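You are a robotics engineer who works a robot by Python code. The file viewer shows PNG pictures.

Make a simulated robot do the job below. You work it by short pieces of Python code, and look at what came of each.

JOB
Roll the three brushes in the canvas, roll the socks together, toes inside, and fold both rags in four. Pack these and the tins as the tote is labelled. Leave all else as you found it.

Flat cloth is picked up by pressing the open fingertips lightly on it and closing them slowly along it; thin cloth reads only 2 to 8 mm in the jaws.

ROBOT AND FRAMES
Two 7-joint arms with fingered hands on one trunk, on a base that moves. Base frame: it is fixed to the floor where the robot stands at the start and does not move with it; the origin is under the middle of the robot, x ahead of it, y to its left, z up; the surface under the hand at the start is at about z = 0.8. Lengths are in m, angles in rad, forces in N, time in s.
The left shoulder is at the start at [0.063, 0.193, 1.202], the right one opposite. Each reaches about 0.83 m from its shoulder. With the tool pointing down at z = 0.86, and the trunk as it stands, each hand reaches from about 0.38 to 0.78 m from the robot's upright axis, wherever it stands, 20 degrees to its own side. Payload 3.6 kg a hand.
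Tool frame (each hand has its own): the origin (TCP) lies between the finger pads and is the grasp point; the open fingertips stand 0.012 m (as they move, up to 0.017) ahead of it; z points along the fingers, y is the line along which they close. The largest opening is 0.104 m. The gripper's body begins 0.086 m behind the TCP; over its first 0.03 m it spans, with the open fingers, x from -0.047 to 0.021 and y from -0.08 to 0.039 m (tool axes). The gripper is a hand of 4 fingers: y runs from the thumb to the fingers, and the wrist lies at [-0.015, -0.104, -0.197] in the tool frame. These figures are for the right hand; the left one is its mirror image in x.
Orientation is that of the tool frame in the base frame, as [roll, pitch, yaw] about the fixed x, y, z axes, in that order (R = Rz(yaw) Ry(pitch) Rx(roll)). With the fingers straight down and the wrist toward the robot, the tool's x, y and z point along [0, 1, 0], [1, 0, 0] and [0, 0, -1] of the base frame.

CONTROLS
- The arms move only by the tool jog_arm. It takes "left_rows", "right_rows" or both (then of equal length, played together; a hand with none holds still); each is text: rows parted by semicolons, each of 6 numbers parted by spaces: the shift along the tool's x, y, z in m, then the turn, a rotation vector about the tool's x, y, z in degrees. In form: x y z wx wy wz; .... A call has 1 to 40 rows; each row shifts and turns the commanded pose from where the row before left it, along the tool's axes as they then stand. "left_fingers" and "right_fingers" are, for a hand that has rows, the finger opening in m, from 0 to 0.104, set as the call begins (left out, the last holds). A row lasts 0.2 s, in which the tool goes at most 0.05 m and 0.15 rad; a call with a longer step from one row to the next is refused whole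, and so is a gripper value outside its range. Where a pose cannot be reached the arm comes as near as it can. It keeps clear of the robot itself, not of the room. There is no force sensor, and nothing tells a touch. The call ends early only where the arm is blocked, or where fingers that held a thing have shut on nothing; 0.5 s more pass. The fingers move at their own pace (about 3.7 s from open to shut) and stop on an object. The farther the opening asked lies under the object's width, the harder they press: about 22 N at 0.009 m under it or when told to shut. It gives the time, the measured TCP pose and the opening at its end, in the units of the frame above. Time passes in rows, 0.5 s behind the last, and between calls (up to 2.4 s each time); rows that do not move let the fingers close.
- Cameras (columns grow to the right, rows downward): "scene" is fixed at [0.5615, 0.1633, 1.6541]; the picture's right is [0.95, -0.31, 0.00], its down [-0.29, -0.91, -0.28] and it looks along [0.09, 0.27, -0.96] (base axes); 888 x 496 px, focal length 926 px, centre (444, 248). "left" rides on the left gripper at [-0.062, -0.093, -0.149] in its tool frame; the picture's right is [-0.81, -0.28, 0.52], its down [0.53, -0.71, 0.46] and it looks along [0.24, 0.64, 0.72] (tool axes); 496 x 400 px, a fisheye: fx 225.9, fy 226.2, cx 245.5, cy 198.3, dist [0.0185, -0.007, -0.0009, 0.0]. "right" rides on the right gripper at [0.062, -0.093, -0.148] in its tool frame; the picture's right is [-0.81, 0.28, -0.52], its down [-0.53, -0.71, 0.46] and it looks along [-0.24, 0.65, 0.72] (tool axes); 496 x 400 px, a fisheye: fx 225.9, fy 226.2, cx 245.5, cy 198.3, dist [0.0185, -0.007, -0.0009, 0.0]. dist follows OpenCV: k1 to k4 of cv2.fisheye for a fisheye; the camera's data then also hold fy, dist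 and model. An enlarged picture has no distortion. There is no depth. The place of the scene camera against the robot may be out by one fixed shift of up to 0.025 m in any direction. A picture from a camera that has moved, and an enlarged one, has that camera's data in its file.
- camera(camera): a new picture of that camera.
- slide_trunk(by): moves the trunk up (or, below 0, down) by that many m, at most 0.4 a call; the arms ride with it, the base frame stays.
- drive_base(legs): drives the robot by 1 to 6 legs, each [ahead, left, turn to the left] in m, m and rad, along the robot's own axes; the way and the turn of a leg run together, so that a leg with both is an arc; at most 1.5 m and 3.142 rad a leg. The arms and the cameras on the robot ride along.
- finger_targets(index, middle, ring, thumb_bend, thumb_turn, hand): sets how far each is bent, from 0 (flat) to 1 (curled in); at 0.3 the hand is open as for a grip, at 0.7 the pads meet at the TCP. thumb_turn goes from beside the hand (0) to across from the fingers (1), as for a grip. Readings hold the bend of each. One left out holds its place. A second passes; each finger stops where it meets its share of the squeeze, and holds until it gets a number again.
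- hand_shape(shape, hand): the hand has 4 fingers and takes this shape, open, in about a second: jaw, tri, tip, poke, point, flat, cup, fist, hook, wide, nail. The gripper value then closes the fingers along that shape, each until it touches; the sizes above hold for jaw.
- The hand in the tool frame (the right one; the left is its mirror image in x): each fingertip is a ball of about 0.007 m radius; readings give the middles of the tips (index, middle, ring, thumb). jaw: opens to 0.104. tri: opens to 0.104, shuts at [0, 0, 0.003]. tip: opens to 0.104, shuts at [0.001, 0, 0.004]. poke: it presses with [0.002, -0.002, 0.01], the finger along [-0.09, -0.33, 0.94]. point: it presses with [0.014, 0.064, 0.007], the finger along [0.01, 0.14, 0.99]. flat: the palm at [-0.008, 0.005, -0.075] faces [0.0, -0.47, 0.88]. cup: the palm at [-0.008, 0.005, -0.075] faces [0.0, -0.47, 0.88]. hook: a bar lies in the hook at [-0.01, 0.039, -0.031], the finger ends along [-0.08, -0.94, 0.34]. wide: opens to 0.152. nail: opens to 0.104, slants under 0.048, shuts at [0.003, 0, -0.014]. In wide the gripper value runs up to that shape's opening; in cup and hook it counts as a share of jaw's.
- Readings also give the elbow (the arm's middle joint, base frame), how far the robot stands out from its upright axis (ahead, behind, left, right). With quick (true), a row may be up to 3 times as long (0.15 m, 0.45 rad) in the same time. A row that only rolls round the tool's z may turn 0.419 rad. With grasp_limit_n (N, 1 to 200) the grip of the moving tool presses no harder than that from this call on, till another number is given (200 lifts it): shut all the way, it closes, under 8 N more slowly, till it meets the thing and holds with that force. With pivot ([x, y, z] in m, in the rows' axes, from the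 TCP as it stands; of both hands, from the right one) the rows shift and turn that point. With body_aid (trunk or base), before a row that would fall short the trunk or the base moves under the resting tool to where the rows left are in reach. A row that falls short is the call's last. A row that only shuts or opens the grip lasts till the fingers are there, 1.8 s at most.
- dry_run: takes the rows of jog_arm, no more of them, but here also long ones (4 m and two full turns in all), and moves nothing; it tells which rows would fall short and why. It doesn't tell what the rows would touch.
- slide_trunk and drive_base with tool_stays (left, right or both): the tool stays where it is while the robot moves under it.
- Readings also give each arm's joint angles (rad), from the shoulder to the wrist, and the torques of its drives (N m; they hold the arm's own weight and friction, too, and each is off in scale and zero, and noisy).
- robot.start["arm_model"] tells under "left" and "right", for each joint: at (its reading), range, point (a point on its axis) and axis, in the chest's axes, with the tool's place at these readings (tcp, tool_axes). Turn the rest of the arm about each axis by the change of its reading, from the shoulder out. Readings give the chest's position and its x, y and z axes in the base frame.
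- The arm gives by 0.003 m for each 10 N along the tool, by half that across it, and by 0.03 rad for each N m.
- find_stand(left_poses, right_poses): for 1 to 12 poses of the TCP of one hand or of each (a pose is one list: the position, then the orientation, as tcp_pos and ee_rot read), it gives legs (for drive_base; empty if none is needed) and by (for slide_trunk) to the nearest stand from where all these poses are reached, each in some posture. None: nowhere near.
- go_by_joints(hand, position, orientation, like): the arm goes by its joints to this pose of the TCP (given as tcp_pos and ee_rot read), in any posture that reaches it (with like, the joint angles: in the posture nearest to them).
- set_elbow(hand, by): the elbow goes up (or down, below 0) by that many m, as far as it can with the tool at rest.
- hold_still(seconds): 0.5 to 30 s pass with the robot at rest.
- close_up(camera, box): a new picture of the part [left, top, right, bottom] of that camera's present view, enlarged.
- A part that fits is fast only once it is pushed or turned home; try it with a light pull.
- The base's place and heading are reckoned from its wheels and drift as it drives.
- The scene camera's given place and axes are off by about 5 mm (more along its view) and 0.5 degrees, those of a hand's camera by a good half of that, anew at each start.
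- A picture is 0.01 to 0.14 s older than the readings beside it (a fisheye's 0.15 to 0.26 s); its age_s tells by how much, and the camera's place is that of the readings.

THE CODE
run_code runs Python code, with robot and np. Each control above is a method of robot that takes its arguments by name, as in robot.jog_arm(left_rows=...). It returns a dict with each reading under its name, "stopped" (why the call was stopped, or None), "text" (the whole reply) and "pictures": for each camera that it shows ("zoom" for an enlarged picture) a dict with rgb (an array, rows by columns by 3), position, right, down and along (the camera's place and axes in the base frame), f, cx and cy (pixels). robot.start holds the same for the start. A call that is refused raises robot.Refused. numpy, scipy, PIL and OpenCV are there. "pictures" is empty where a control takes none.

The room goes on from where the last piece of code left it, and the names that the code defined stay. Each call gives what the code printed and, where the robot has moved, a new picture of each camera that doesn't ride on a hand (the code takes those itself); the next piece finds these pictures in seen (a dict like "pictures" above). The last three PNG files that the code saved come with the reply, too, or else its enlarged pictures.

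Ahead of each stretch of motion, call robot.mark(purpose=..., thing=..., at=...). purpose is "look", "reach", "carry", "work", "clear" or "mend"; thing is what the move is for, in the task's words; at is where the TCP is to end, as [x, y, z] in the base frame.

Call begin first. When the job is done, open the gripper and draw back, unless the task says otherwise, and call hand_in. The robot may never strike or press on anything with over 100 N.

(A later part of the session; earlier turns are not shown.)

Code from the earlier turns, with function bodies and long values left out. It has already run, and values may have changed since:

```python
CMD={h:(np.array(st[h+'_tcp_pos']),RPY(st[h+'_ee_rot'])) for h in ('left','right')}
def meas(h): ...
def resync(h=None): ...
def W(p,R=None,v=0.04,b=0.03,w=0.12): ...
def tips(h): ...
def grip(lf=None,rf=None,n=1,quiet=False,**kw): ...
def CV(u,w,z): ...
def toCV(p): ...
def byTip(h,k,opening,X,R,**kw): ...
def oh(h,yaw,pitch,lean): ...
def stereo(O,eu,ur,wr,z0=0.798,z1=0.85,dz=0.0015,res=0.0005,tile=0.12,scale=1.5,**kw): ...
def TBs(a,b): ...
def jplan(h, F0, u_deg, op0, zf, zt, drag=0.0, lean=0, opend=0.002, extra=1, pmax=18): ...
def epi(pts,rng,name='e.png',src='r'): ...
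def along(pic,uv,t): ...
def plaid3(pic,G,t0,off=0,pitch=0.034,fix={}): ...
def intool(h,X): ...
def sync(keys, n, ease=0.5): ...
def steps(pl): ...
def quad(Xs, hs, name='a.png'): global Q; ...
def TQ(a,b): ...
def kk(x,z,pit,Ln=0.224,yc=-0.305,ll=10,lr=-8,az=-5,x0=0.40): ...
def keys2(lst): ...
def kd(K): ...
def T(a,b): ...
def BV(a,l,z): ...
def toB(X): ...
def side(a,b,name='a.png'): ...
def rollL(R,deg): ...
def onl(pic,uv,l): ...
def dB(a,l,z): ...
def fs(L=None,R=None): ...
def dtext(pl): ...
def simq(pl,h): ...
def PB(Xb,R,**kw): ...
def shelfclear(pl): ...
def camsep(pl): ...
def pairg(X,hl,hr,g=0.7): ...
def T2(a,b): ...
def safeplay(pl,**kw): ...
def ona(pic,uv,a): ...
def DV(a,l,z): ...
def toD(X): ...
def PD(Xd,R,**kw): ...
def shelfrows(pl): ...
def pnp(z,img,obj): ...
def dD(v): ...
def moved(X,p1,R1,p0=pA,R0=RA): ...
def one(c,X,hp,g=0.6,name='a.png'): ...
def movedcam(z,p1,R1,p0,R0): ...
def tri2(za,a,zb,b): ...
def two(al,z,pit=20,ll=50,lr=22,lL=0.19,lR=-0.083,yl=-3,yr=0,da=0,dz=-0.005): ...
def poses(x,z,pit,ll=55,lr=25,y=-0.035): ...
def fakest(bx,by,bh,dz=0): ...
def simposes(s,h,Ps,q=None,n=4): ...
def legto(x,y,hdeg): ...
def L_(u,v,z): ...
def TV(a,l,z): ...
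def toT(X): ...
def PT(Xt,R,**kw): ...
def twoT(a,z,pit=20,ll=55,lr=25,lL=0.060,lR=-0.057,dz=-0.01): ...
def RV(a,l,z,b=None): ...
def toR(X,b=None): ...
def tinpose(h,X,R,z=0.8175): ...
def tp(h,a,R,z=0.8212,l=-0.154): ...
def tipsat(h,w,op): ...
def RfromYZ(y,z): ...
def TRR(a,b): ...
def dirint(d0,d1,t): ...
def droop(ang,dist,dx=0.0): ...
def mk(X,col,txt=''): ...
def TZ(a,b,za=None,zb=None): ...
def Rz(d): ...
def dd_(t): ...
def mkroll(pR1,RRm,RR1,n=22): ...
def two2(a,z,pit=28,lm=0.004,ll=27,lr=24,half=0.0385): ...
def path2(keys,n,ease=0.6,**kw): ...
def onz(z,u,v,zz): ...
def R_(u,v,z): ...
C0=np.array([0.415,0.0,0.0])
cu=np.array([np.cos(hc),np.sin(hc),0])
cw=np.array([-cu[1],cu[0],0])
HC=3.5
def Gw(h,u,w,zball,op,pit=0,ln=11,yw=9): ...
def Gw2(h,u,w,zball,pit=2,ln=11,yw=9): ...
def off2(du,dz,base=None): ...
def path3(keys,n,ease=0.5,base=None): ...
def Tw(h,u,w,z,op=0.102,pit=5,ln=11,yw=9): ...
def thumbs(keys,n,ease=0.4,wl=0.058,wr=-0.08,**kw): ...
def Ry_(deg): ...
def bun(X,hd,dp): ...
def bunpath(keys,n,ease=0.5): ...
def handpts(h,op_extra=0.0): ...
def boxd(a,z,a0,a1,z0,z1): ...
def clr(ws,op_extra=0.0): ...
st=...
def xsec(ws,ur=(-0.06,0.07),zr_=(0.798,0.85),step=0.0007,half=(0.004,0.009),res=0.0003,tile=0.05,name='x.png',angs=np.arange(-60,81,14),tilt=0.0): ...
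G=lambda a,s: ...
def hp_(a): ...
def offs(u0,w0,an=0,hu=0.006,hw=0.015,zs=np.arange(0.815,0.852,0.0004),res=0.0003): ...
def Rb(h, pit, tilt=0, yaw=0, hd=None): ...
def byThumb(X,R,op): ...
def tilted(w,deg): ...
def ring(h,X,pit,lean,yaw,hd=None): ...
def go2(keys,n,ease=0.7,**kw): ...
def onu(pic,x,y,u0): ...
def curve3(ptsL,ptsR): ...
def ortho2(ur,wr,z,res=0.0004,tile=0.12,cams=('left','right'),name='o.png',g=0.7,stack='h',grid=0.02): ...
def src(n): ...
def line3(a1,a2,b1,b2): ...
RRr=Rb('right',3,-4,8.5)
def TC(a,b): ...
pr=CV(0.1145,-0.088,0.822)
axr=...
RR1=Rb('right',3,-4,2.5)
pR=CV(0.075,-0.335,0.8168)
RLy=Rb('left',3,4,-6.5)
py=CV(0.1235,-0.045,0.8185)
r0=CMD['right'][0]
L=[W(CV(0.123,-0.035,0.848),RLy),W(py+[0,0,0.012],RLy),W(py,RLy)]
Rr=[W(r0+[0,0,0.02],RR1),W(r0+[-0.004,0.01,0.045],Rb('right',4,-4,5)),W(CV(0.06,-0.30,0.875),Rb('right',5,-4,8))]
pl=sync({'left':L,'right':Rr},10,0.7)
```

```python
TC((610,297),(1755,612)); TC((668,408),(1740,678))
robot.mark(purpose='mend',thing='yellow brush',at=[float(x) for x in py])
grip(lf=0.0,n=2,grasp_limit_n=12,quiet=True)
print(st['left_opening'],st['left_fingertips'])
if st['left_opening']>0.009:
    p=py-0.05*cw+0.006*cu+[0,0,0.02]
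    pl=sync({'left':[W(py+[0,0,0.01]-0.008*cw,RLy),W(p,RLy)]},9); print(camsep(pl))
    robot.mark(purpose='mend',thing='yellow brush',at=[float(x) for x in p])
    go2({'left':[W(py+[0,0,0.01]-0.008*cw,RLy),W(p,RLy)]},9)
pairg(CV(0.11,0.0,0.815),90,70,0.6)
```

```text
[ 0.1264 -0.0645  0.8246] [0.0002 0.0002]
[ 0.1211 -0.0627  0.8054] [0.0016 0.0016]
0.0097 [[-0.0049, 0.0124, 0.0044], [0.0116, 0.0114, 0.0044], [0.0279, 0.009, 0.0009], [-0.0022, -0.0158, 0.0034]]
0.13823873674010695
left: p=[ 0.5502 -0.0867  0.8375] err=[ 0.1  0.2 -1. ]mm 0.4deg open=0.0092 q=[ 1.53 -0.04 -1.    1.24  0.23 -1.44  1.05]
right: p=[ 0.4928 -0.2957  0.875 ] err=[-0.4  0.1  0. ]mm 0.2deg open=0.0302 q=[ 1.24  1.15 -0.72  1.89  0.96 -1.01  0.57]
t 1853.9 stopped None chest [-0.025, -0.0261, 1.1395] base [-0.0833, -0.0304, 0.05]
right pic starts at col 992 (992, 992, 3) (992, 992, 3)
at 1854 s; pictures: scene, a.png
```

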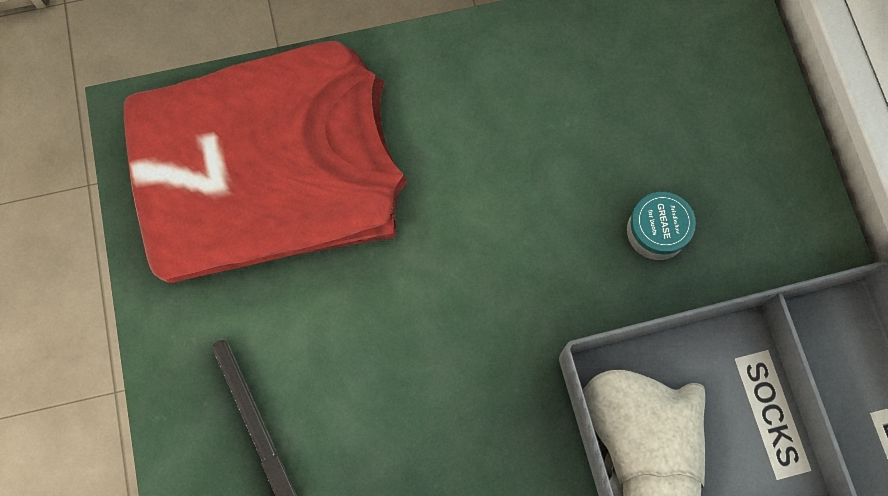

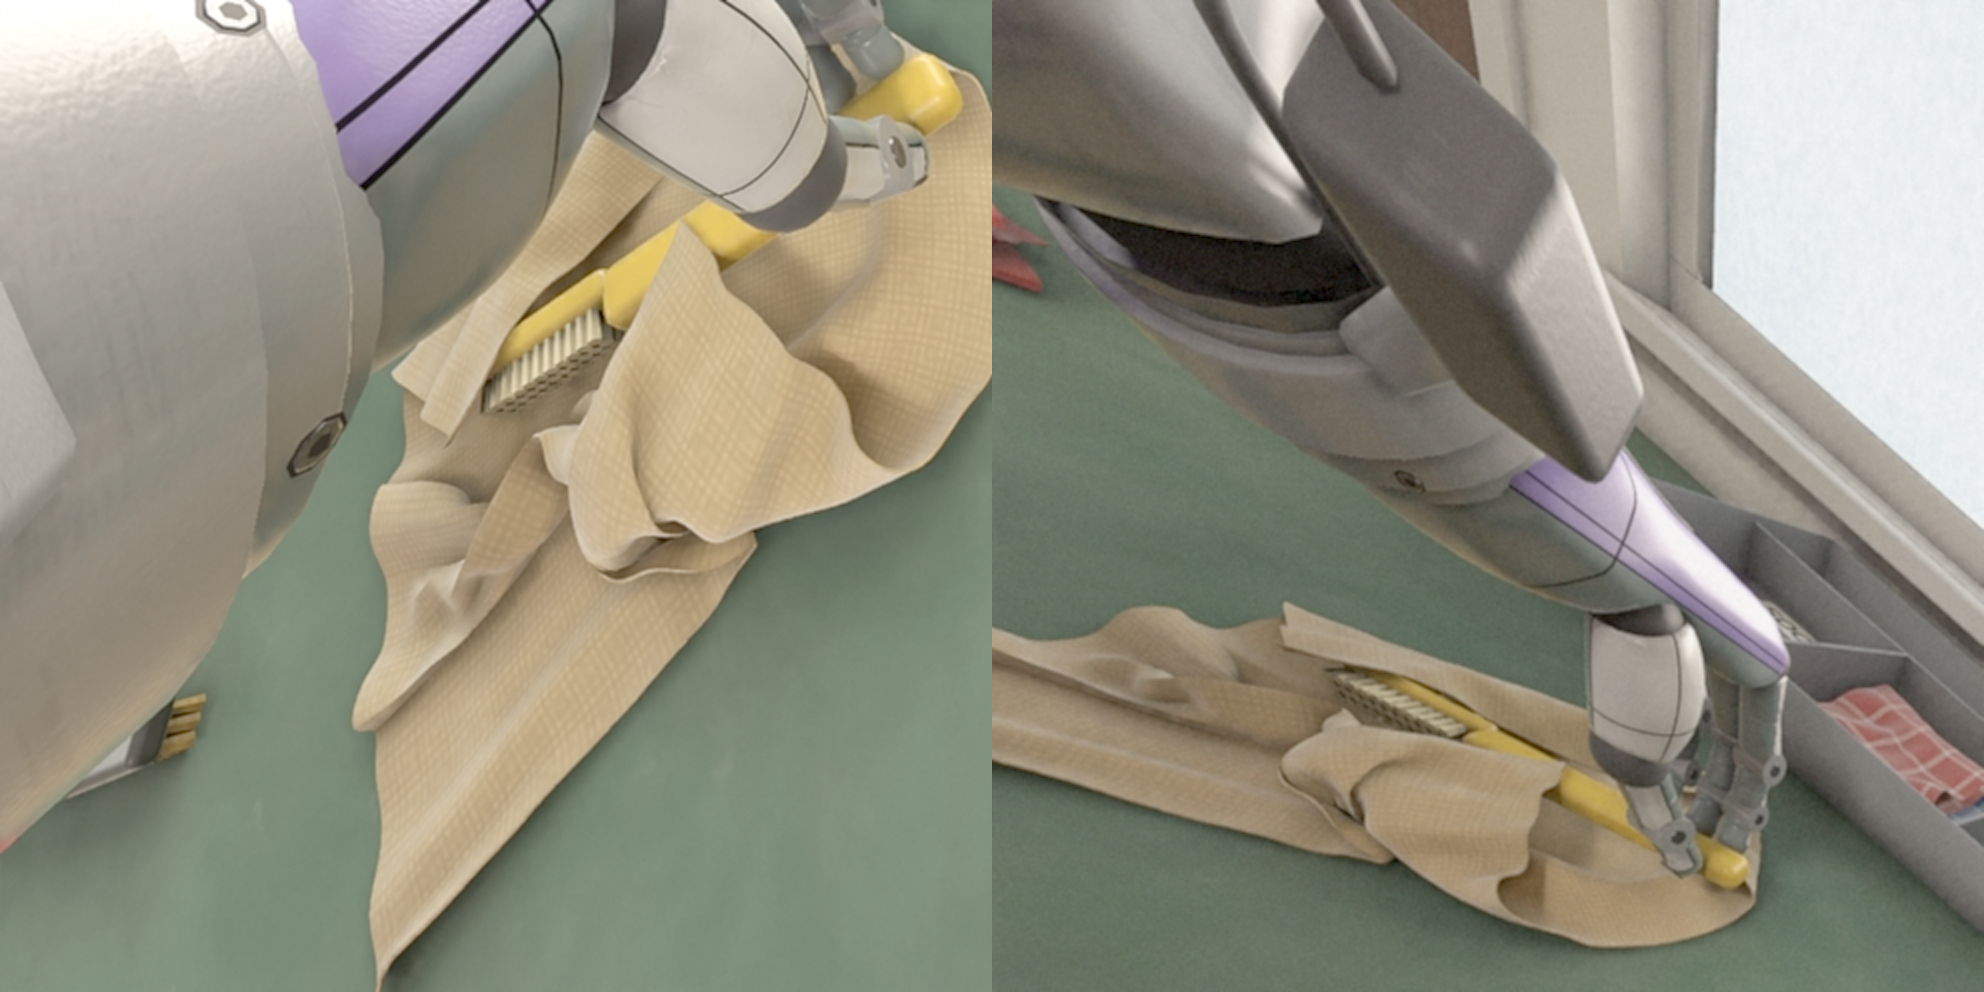

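```python
p0=CMD['left'][0]
p=p0+[0,0,0.05]+0.01*cw
robot.mark(purpose='mend',thing='yellow brush',at=[float(x) for x in p])
go2({'left':[W(p0+[0,0,0.022]-0.004*cw,RLy),W(p,RLy)]},8)
print(st['left_fingertips'])
pairg(CV(0.11,0.0,0.84),90,70,0.6)
```

```text
left: p=[ 0.5494 -0.0774  0.8882] err=[-0.  -0.5 -0.3]mm 0.3deg open=0.0086 q=[ 1.66  0.02 -1.06  1.32  0.39 -1.52  1.1 ]
right: p=[ 0.4929 -0.2958  0.875 ] err=[-0.3 -0.   0. ]mm 0.2deg open=0.0302 q=[ 1.24  1.15 -0.72  1.89  0.96 -1.01  0.57]
t 1855.8 stopped None chest [-0.0249, -0.0262, 1.1392] base [-0.0833, -0.0304, 0.05]
[[-0.0058, 0.0121, 0.0031], [0.0116, 0.0114, 0.0044], [0.0273, 0.0098, 0.0003], [-0.0005, -0.0162, 0.0039]]
right pic starts at col 992 (992, 992, 3) (992, 992, 3)
at 1856 s; pictures: scene, a.png
```

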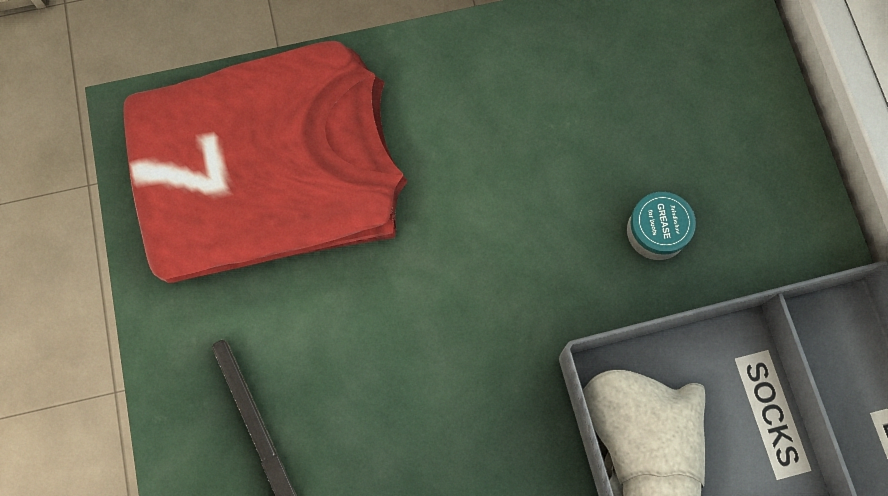

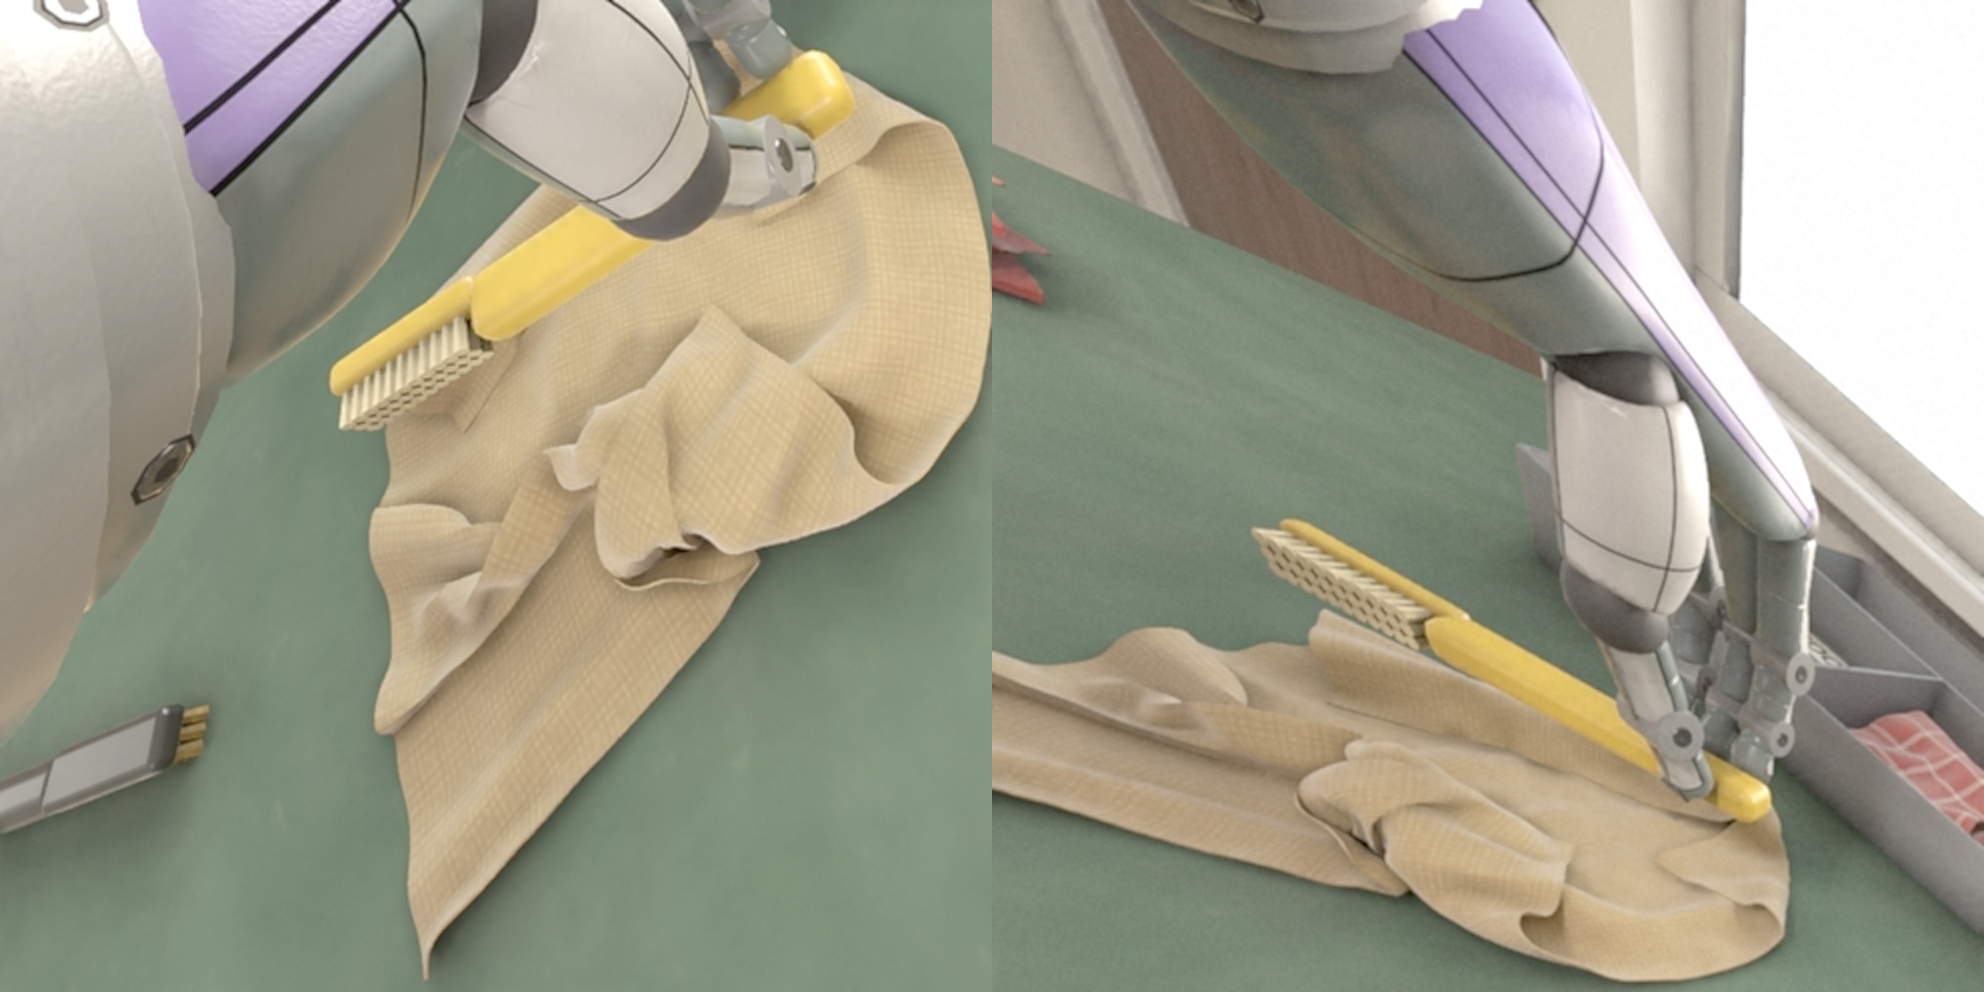

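```python
pY=CV(0.098,0.205,0.8180)
robot.mark(purpose='mend',thing='yellow brush',at=[float(x) for x in pY])
RL1=Rb('left',3,4,-2.5)
L=[W(CV(0.12,0.0,0.888),RLy),W(CV(0.103,0.15,0.87),Rb('left',3,4,-4)),W(pY+[0,-0.004,0.016],RL1),W(pY,RL1)]
Rr=[W(CV(0.06,-0.27,0.877),Rb('right',5,-4,8)),W(CV(0.07,-0.20,0.88),Rb('right',5,-4,8)),W(CV(0.08,-0.14,0.88),Rb('right',5,-4,8)),W(CV(0.085,-0.11,0.88),Rb('right',5,-4,8))]
ok=go2({'left':L,'right':Rr},18)
pairg(CV(0.085,-0.02,0.812),50,70,0.6)
r=stereo(C0,cu,(-0.02,0.22),(-0.13,0.13),0.799,0.85,0.0015)
```

```text
Traceback (most recent call last):
  File "code823", line 6, in <module>
    ok=go2({'left':L,'right':Rr},18)
  File "code767", line 7, in go2
    play(pl,quiet=True,**kw); status(); return True
    ~~~~^^^^^^^^^^^^^^^^^^^^
  File "code7", line 70, in play
    r=robot.jog_arm(**a,**kw); st=r
Refused: row 8 steps farther than a row can; nothing moved
at 1856 s; pictures: scene
```

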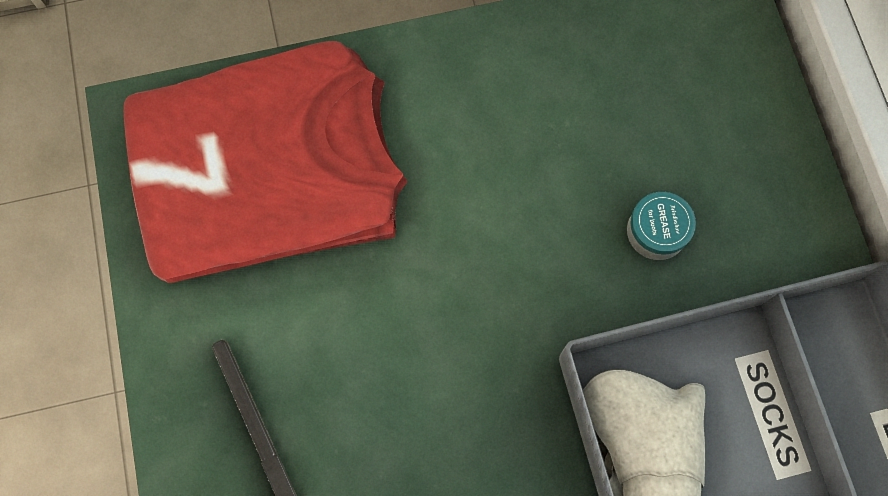

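```python
print(toCV(CMD['left'][0]),toCV(meas('left')[0]))
L=[W(CV(0.12,0.02,0.888),RLy),W(CV(0.106,0.125,0.875),Rb('left',3,4,-4)),W(pY+[0,-0.012,0.022],RL1),W(pY,RL1)]
ok=go2({'left':L,'right':Rr},20,0.5)
pairg(CV(0.085,-0.02,0.812),50,70,0.6)
r=stereo(C0,cu,(-0.02,0.22),(-0.13,0.13),0.799,0.85,0.0015)
```

```text
[ 0.1295 -0.085   0.8885] [ 0.12942416 -0.08546056  0.8882    ]
left: p=[0.5004 0.2101 0.8183] err=[ 0.1 -0.5  0.3]mm 0.2deg open=0.0084 q=[ 1.31  0.82 -0.85  1.77  0.65 -1.17  0.8 ]
right: p=[ 0.506  -0.105   0.8794] err=[-0.6 -0.4 -0.6]mm 0.2deg open=0.0302 q=[ 1.43  0.64 -0.9   1.9   0.59 -1.38  0.86]
t 1860.2 stopped None chest [-0.0251, -0.0263, 1.1395] base [-0.0833, -0.0304, 0.05]
right pic starts at col 992 (992, 992, 3) (992, 992, 3)
at 1860 s; pictures: scene, a.png, h.png
```

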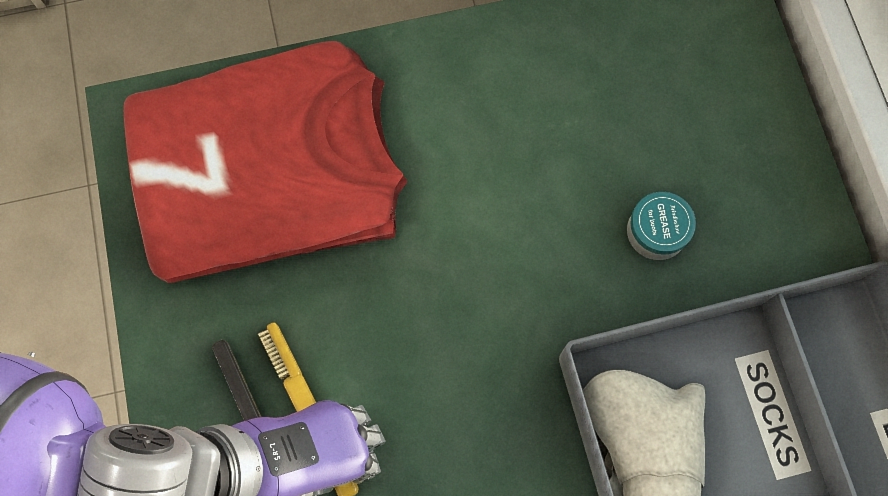

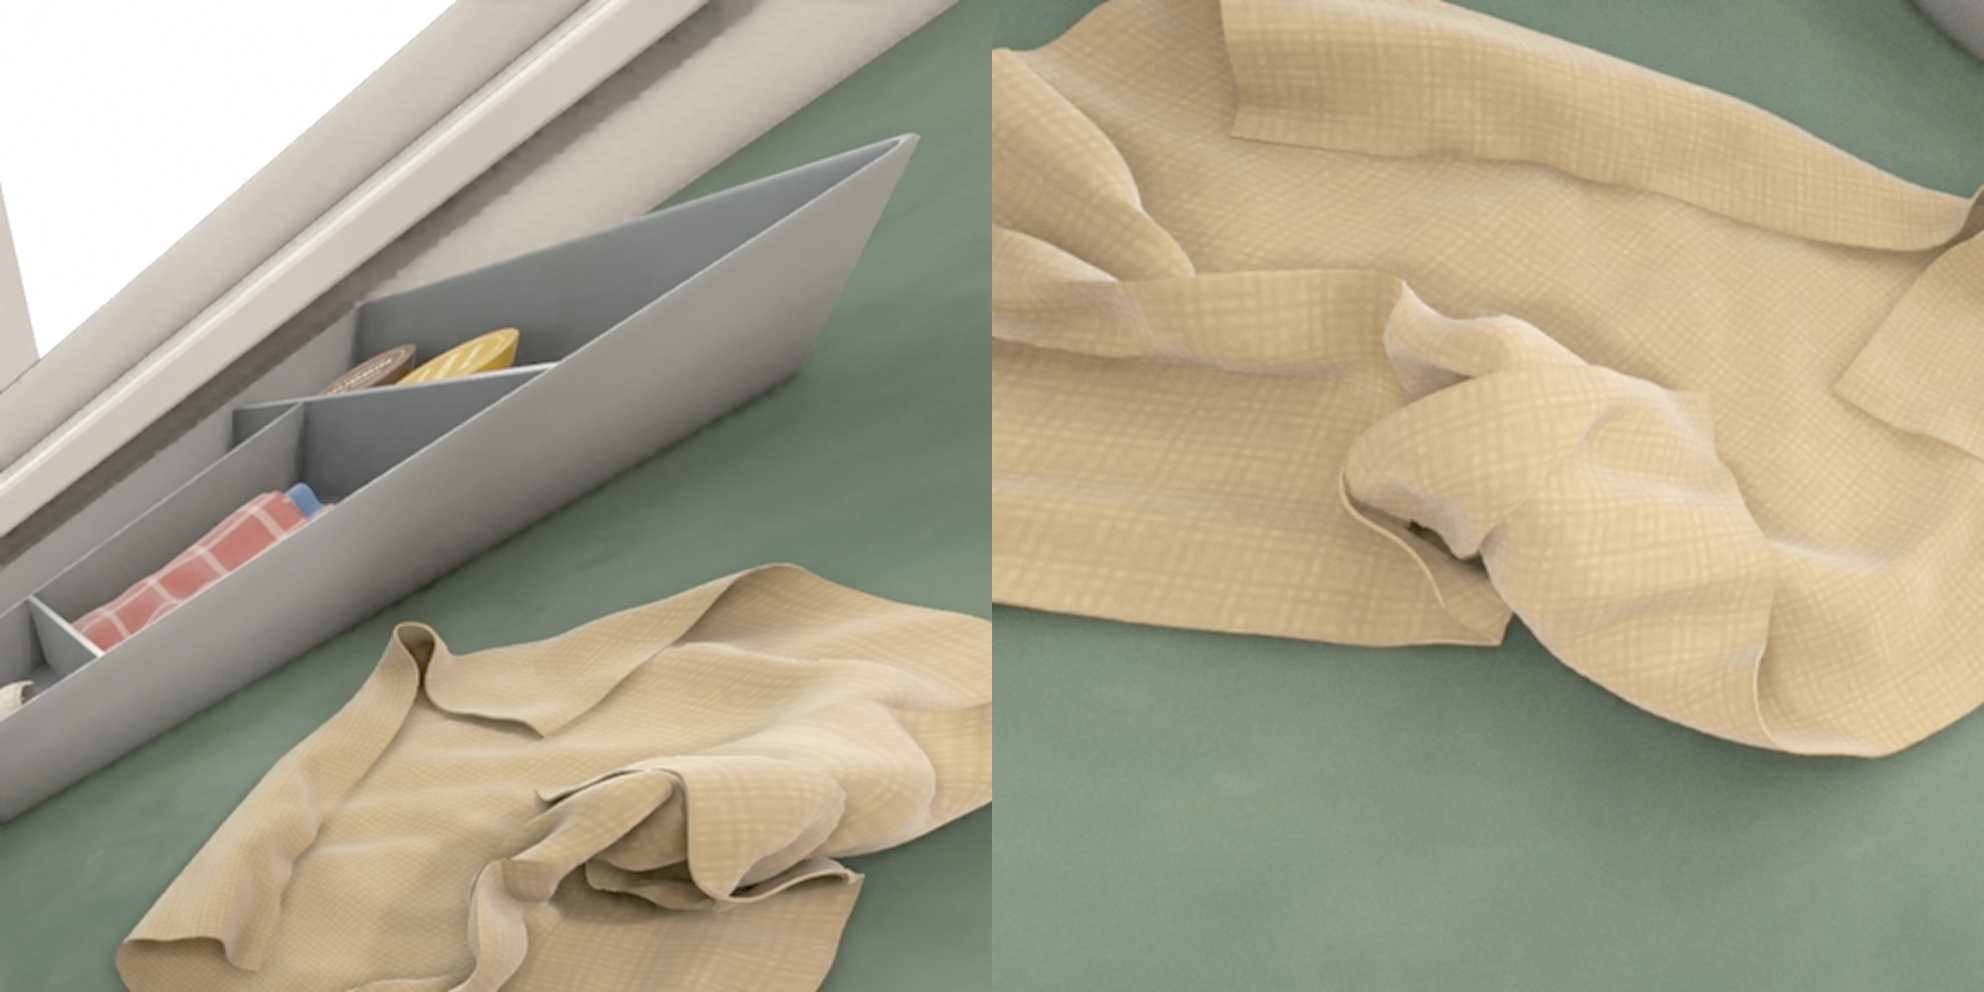

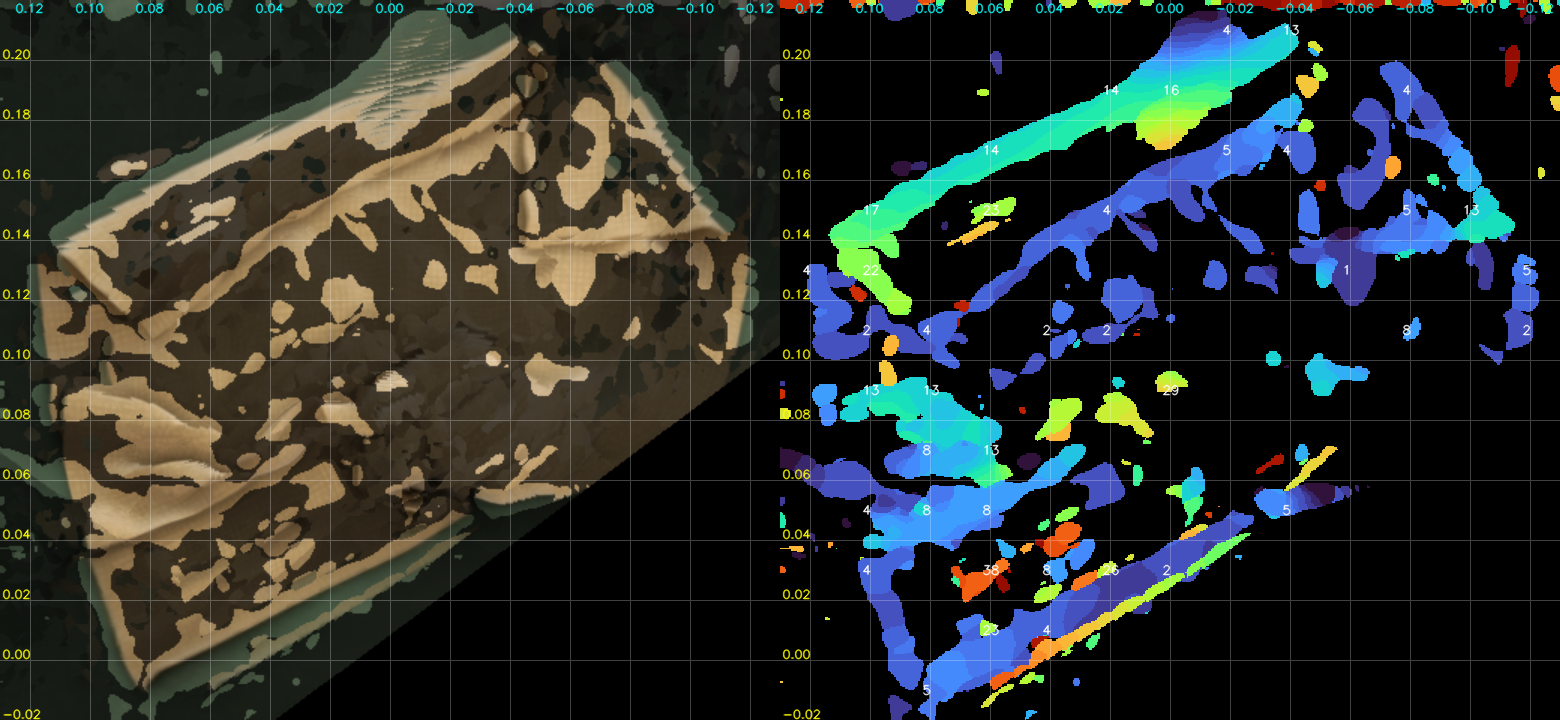

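```python
robot.mark(purpose='clear',thing='yellow brush',at=[float(x) for x in CV(0.07,0.17,0.865)])
try: grip(lf=0.032,n=1,quiet=True)
except RuntimeError as e: print(e)
p0=CMD['left'][0]
RLc=Rb('left',2,10,-15)
robot.mark(purpose='reach',thing='canvas near left corner',at=[float(x) for x in CV(0.018,0.085,0.85)])
L=[W(p0+[0,0,0.03],RL1),W(CV(0.06,0.15,0.868),Rb('left',3,7,-8)),W(CV(0.02,0.09,0.855),RLc)]
ok=go2({'left':L},12,lf=0.03)
print('base in T',toT(np.r_[st['robot x, y, heading'][:2],0]),'CV0',toT(CV(0,0,0)),toT(CV(0.08,0,0)))
pairg(CV(0.092,-0.03,0.815),32,45,0.55)
```

```text
left: p=[0.4295 0.0902 0.8549] err=[ 0.  -0.9 -0.1]mm 0.3deg open=0.03 q=[ 1.32  0.62 -0.92  2.1   0.47 -1.65  1.31]
right: p=[ 0.5061 -0.1049  0.8797] err=[-0.5 -0.3 -0.3]mm 0.2deg open=0.0302 q=[ 1.43  0.64 -0.89  1.9   0.59 -1.38  0.86]
t 1864.5 stopped None chest [-0.025, -0.0262, 1.1391] base [-0.0833, -0.0304, 0.05]
base in T [-0.8503 -0.0618  0.    ] CV0 [-0.3577  0.0192  0.    ] [-0.2788  0.0322  0.    ]
right pic starts at col 992 (992, 992, 3) (992, 992, 3)
at 1864 s; pictures: scene, a.png
```

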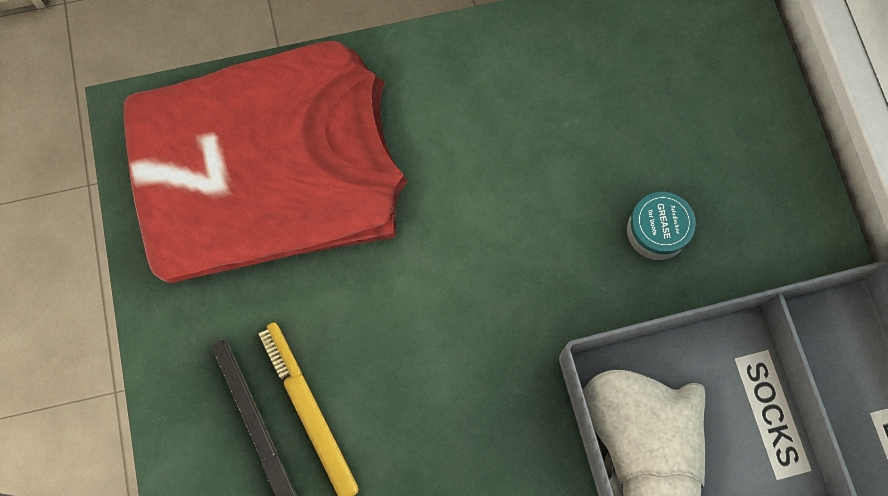

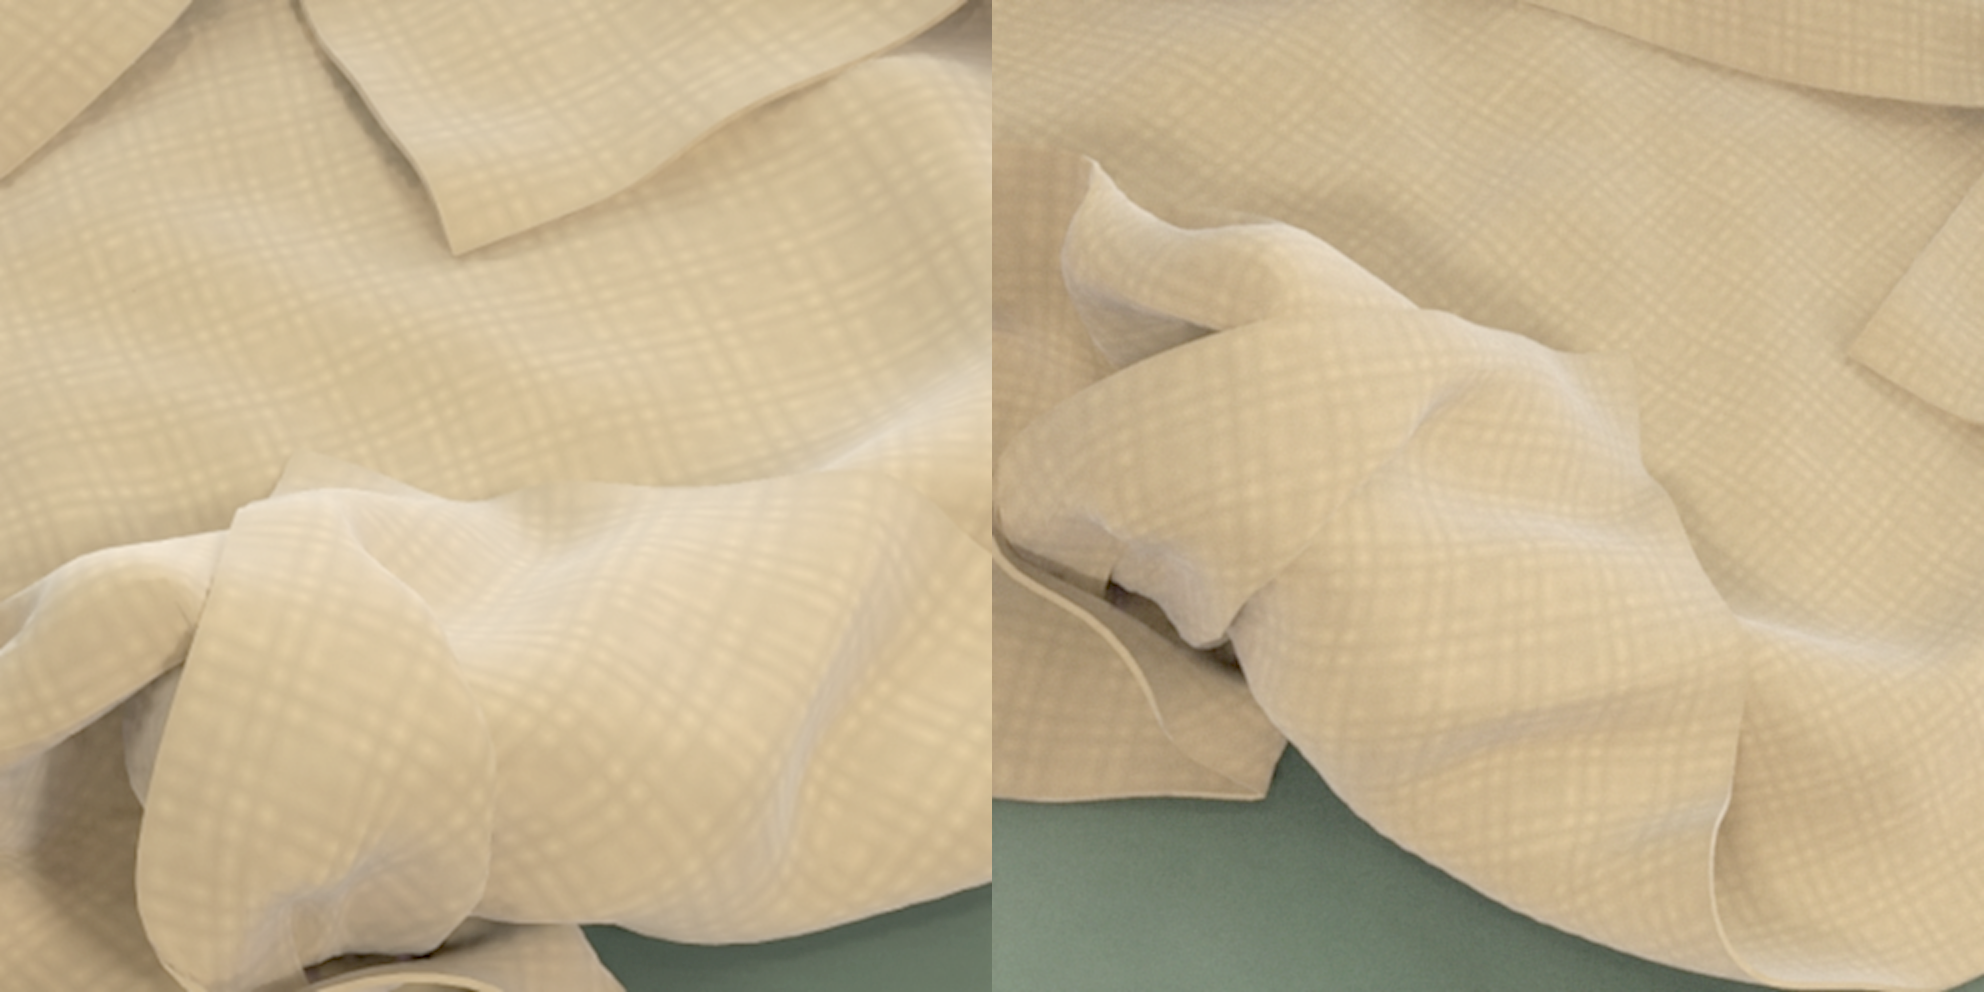

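```python
print('corner');TC((292,452),(1630,356))
print('hem ridge');TC((238,510),(1425,310))
print('edge1');TC((490,502),(1645,470))
print('edge2');TC((825,472),(1740,618))
print('far-right corner');TC((457,255),(1850,358))
r=stereo(C0,cu,(0.03,0.15),(-0.10,0.04),0.799,0.845,0.001,res=0.0003,scale=2)
ortho2((-0.03,0.06),(0.02,0.13),0.805,res=0.00015,grid=0.01)
```

```text
corner
[ 0.118  -0.0249  0.803 ] [0.0009 0.0009]
hem ridge
[ 0.0901 -0.0112  0.8312] [0.0011 0.0011]
edge1
[ 0.1019 -0.0363  0.8079] [0.0015 0.0015]
edge2
[ 0.0866 -0.0562  0.818 ] [0.0013 0.0013]
far-right corner
[ 0.1359 -0.0465  0.8035] [0.0011 0.0011]
at 1864 s; pictures: h.png, o.png
```

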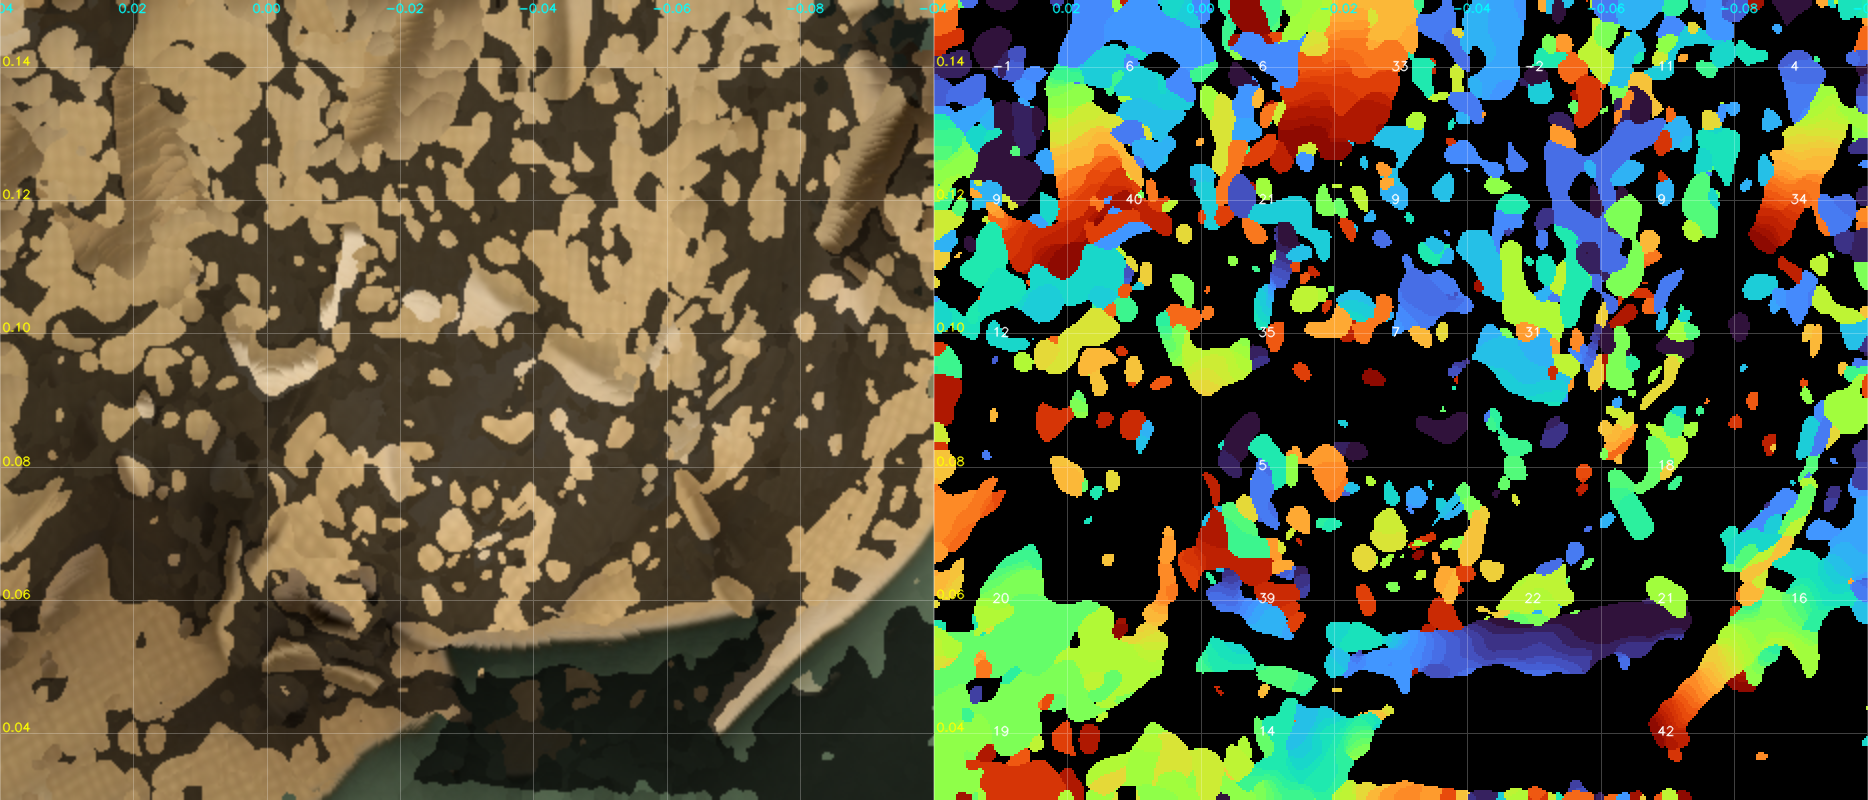

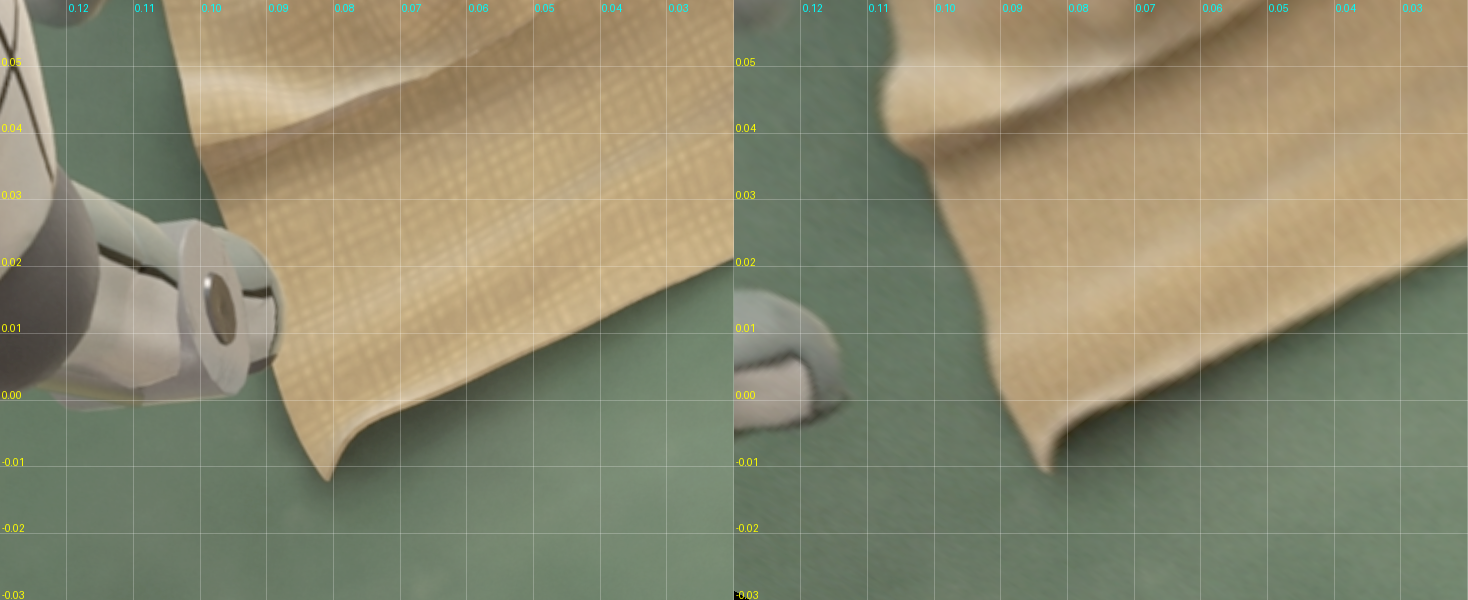

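```python
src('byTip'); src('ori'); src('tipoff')
RLc=oh('left',HC+14,2,9); RRc=oh('right',HC+53,-2,13)
opl,opr=0.03,0.02
wl=byTip('left','thumb',opl,CV(-0.012,0.062,0.8098),RLc)
wr=byTip('right','thumb',opr,CV(0.099,-0.037,0.8150),RRc)
print(np.round([toCV(t) for t in tipsat('left',wl,opl)],4)); print(np.round([toCV(t) for t in tipsat('right',wr,opr)],4))
up=lambda w,dz: W(w['p']+[0,0,dz],w['R'])
L=[up(wl,0.03),up(wl,0.02),up(wl,0.008)]
Rr=[W(CV(0.10,-0.06,0.87),oh('right',HC+30,2,9)),up(wr,0.035),up(wr,0.012)]
pl=sync({'left':L,'right':Rr},13); print(camsep(pl),dtext(pl))
robot.mark(purpose='reach',thing='canvas near corners',at=[float(x) for x in wr['p']])
ok=go2({'left':L,'right':Rr},13,rf=opr)
print(np.round([toCV(t) for t in tips('right')],4))
pairg(CV(0.105,-0.022,0.815),36,55,0.55)
```

```text
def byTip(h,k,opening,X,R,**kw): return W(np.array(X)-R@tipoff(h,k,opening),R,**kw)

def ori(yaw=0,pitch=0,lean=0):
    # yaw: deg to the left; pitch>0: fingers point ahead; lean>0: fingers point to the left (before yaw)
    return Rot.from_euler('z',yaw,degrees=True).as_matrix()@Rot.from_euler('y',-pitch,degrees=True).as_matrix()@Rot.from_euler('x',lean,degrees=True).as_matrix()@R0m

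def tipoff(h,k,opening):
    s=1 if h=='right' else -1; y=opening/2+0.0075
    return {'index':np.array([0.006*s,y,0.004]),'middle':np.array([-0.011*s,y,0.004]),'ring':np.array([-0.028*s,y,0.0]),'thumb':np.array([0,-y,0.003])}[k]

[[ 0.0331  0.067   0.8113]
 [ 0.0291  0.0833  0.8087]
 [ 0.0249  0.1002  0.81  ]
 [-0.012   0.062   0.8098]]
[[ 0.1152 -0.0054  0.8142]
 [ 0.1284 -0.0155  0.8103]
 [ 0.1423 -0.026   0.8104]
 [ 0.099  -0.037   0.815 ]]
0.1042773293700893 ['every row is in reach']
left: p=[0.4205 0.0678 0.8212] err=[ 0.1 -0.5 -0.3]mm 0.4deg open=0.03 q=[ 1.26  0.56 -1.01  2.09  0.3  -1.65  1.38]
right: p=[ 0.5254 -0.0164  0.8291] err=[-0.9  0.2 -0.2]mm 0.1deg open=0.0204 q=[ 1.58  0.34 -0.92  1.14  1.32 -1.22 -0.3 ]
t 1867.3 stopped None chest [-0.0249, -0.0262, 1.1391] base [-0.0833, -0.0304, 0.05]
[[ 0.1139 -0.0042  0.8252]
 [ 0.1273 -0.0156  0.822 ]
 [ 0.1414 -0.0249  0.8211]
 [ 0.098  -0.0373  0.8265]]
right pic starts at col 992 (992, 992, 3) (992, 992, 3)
at 1867 s; pictures: scene, a.png
```

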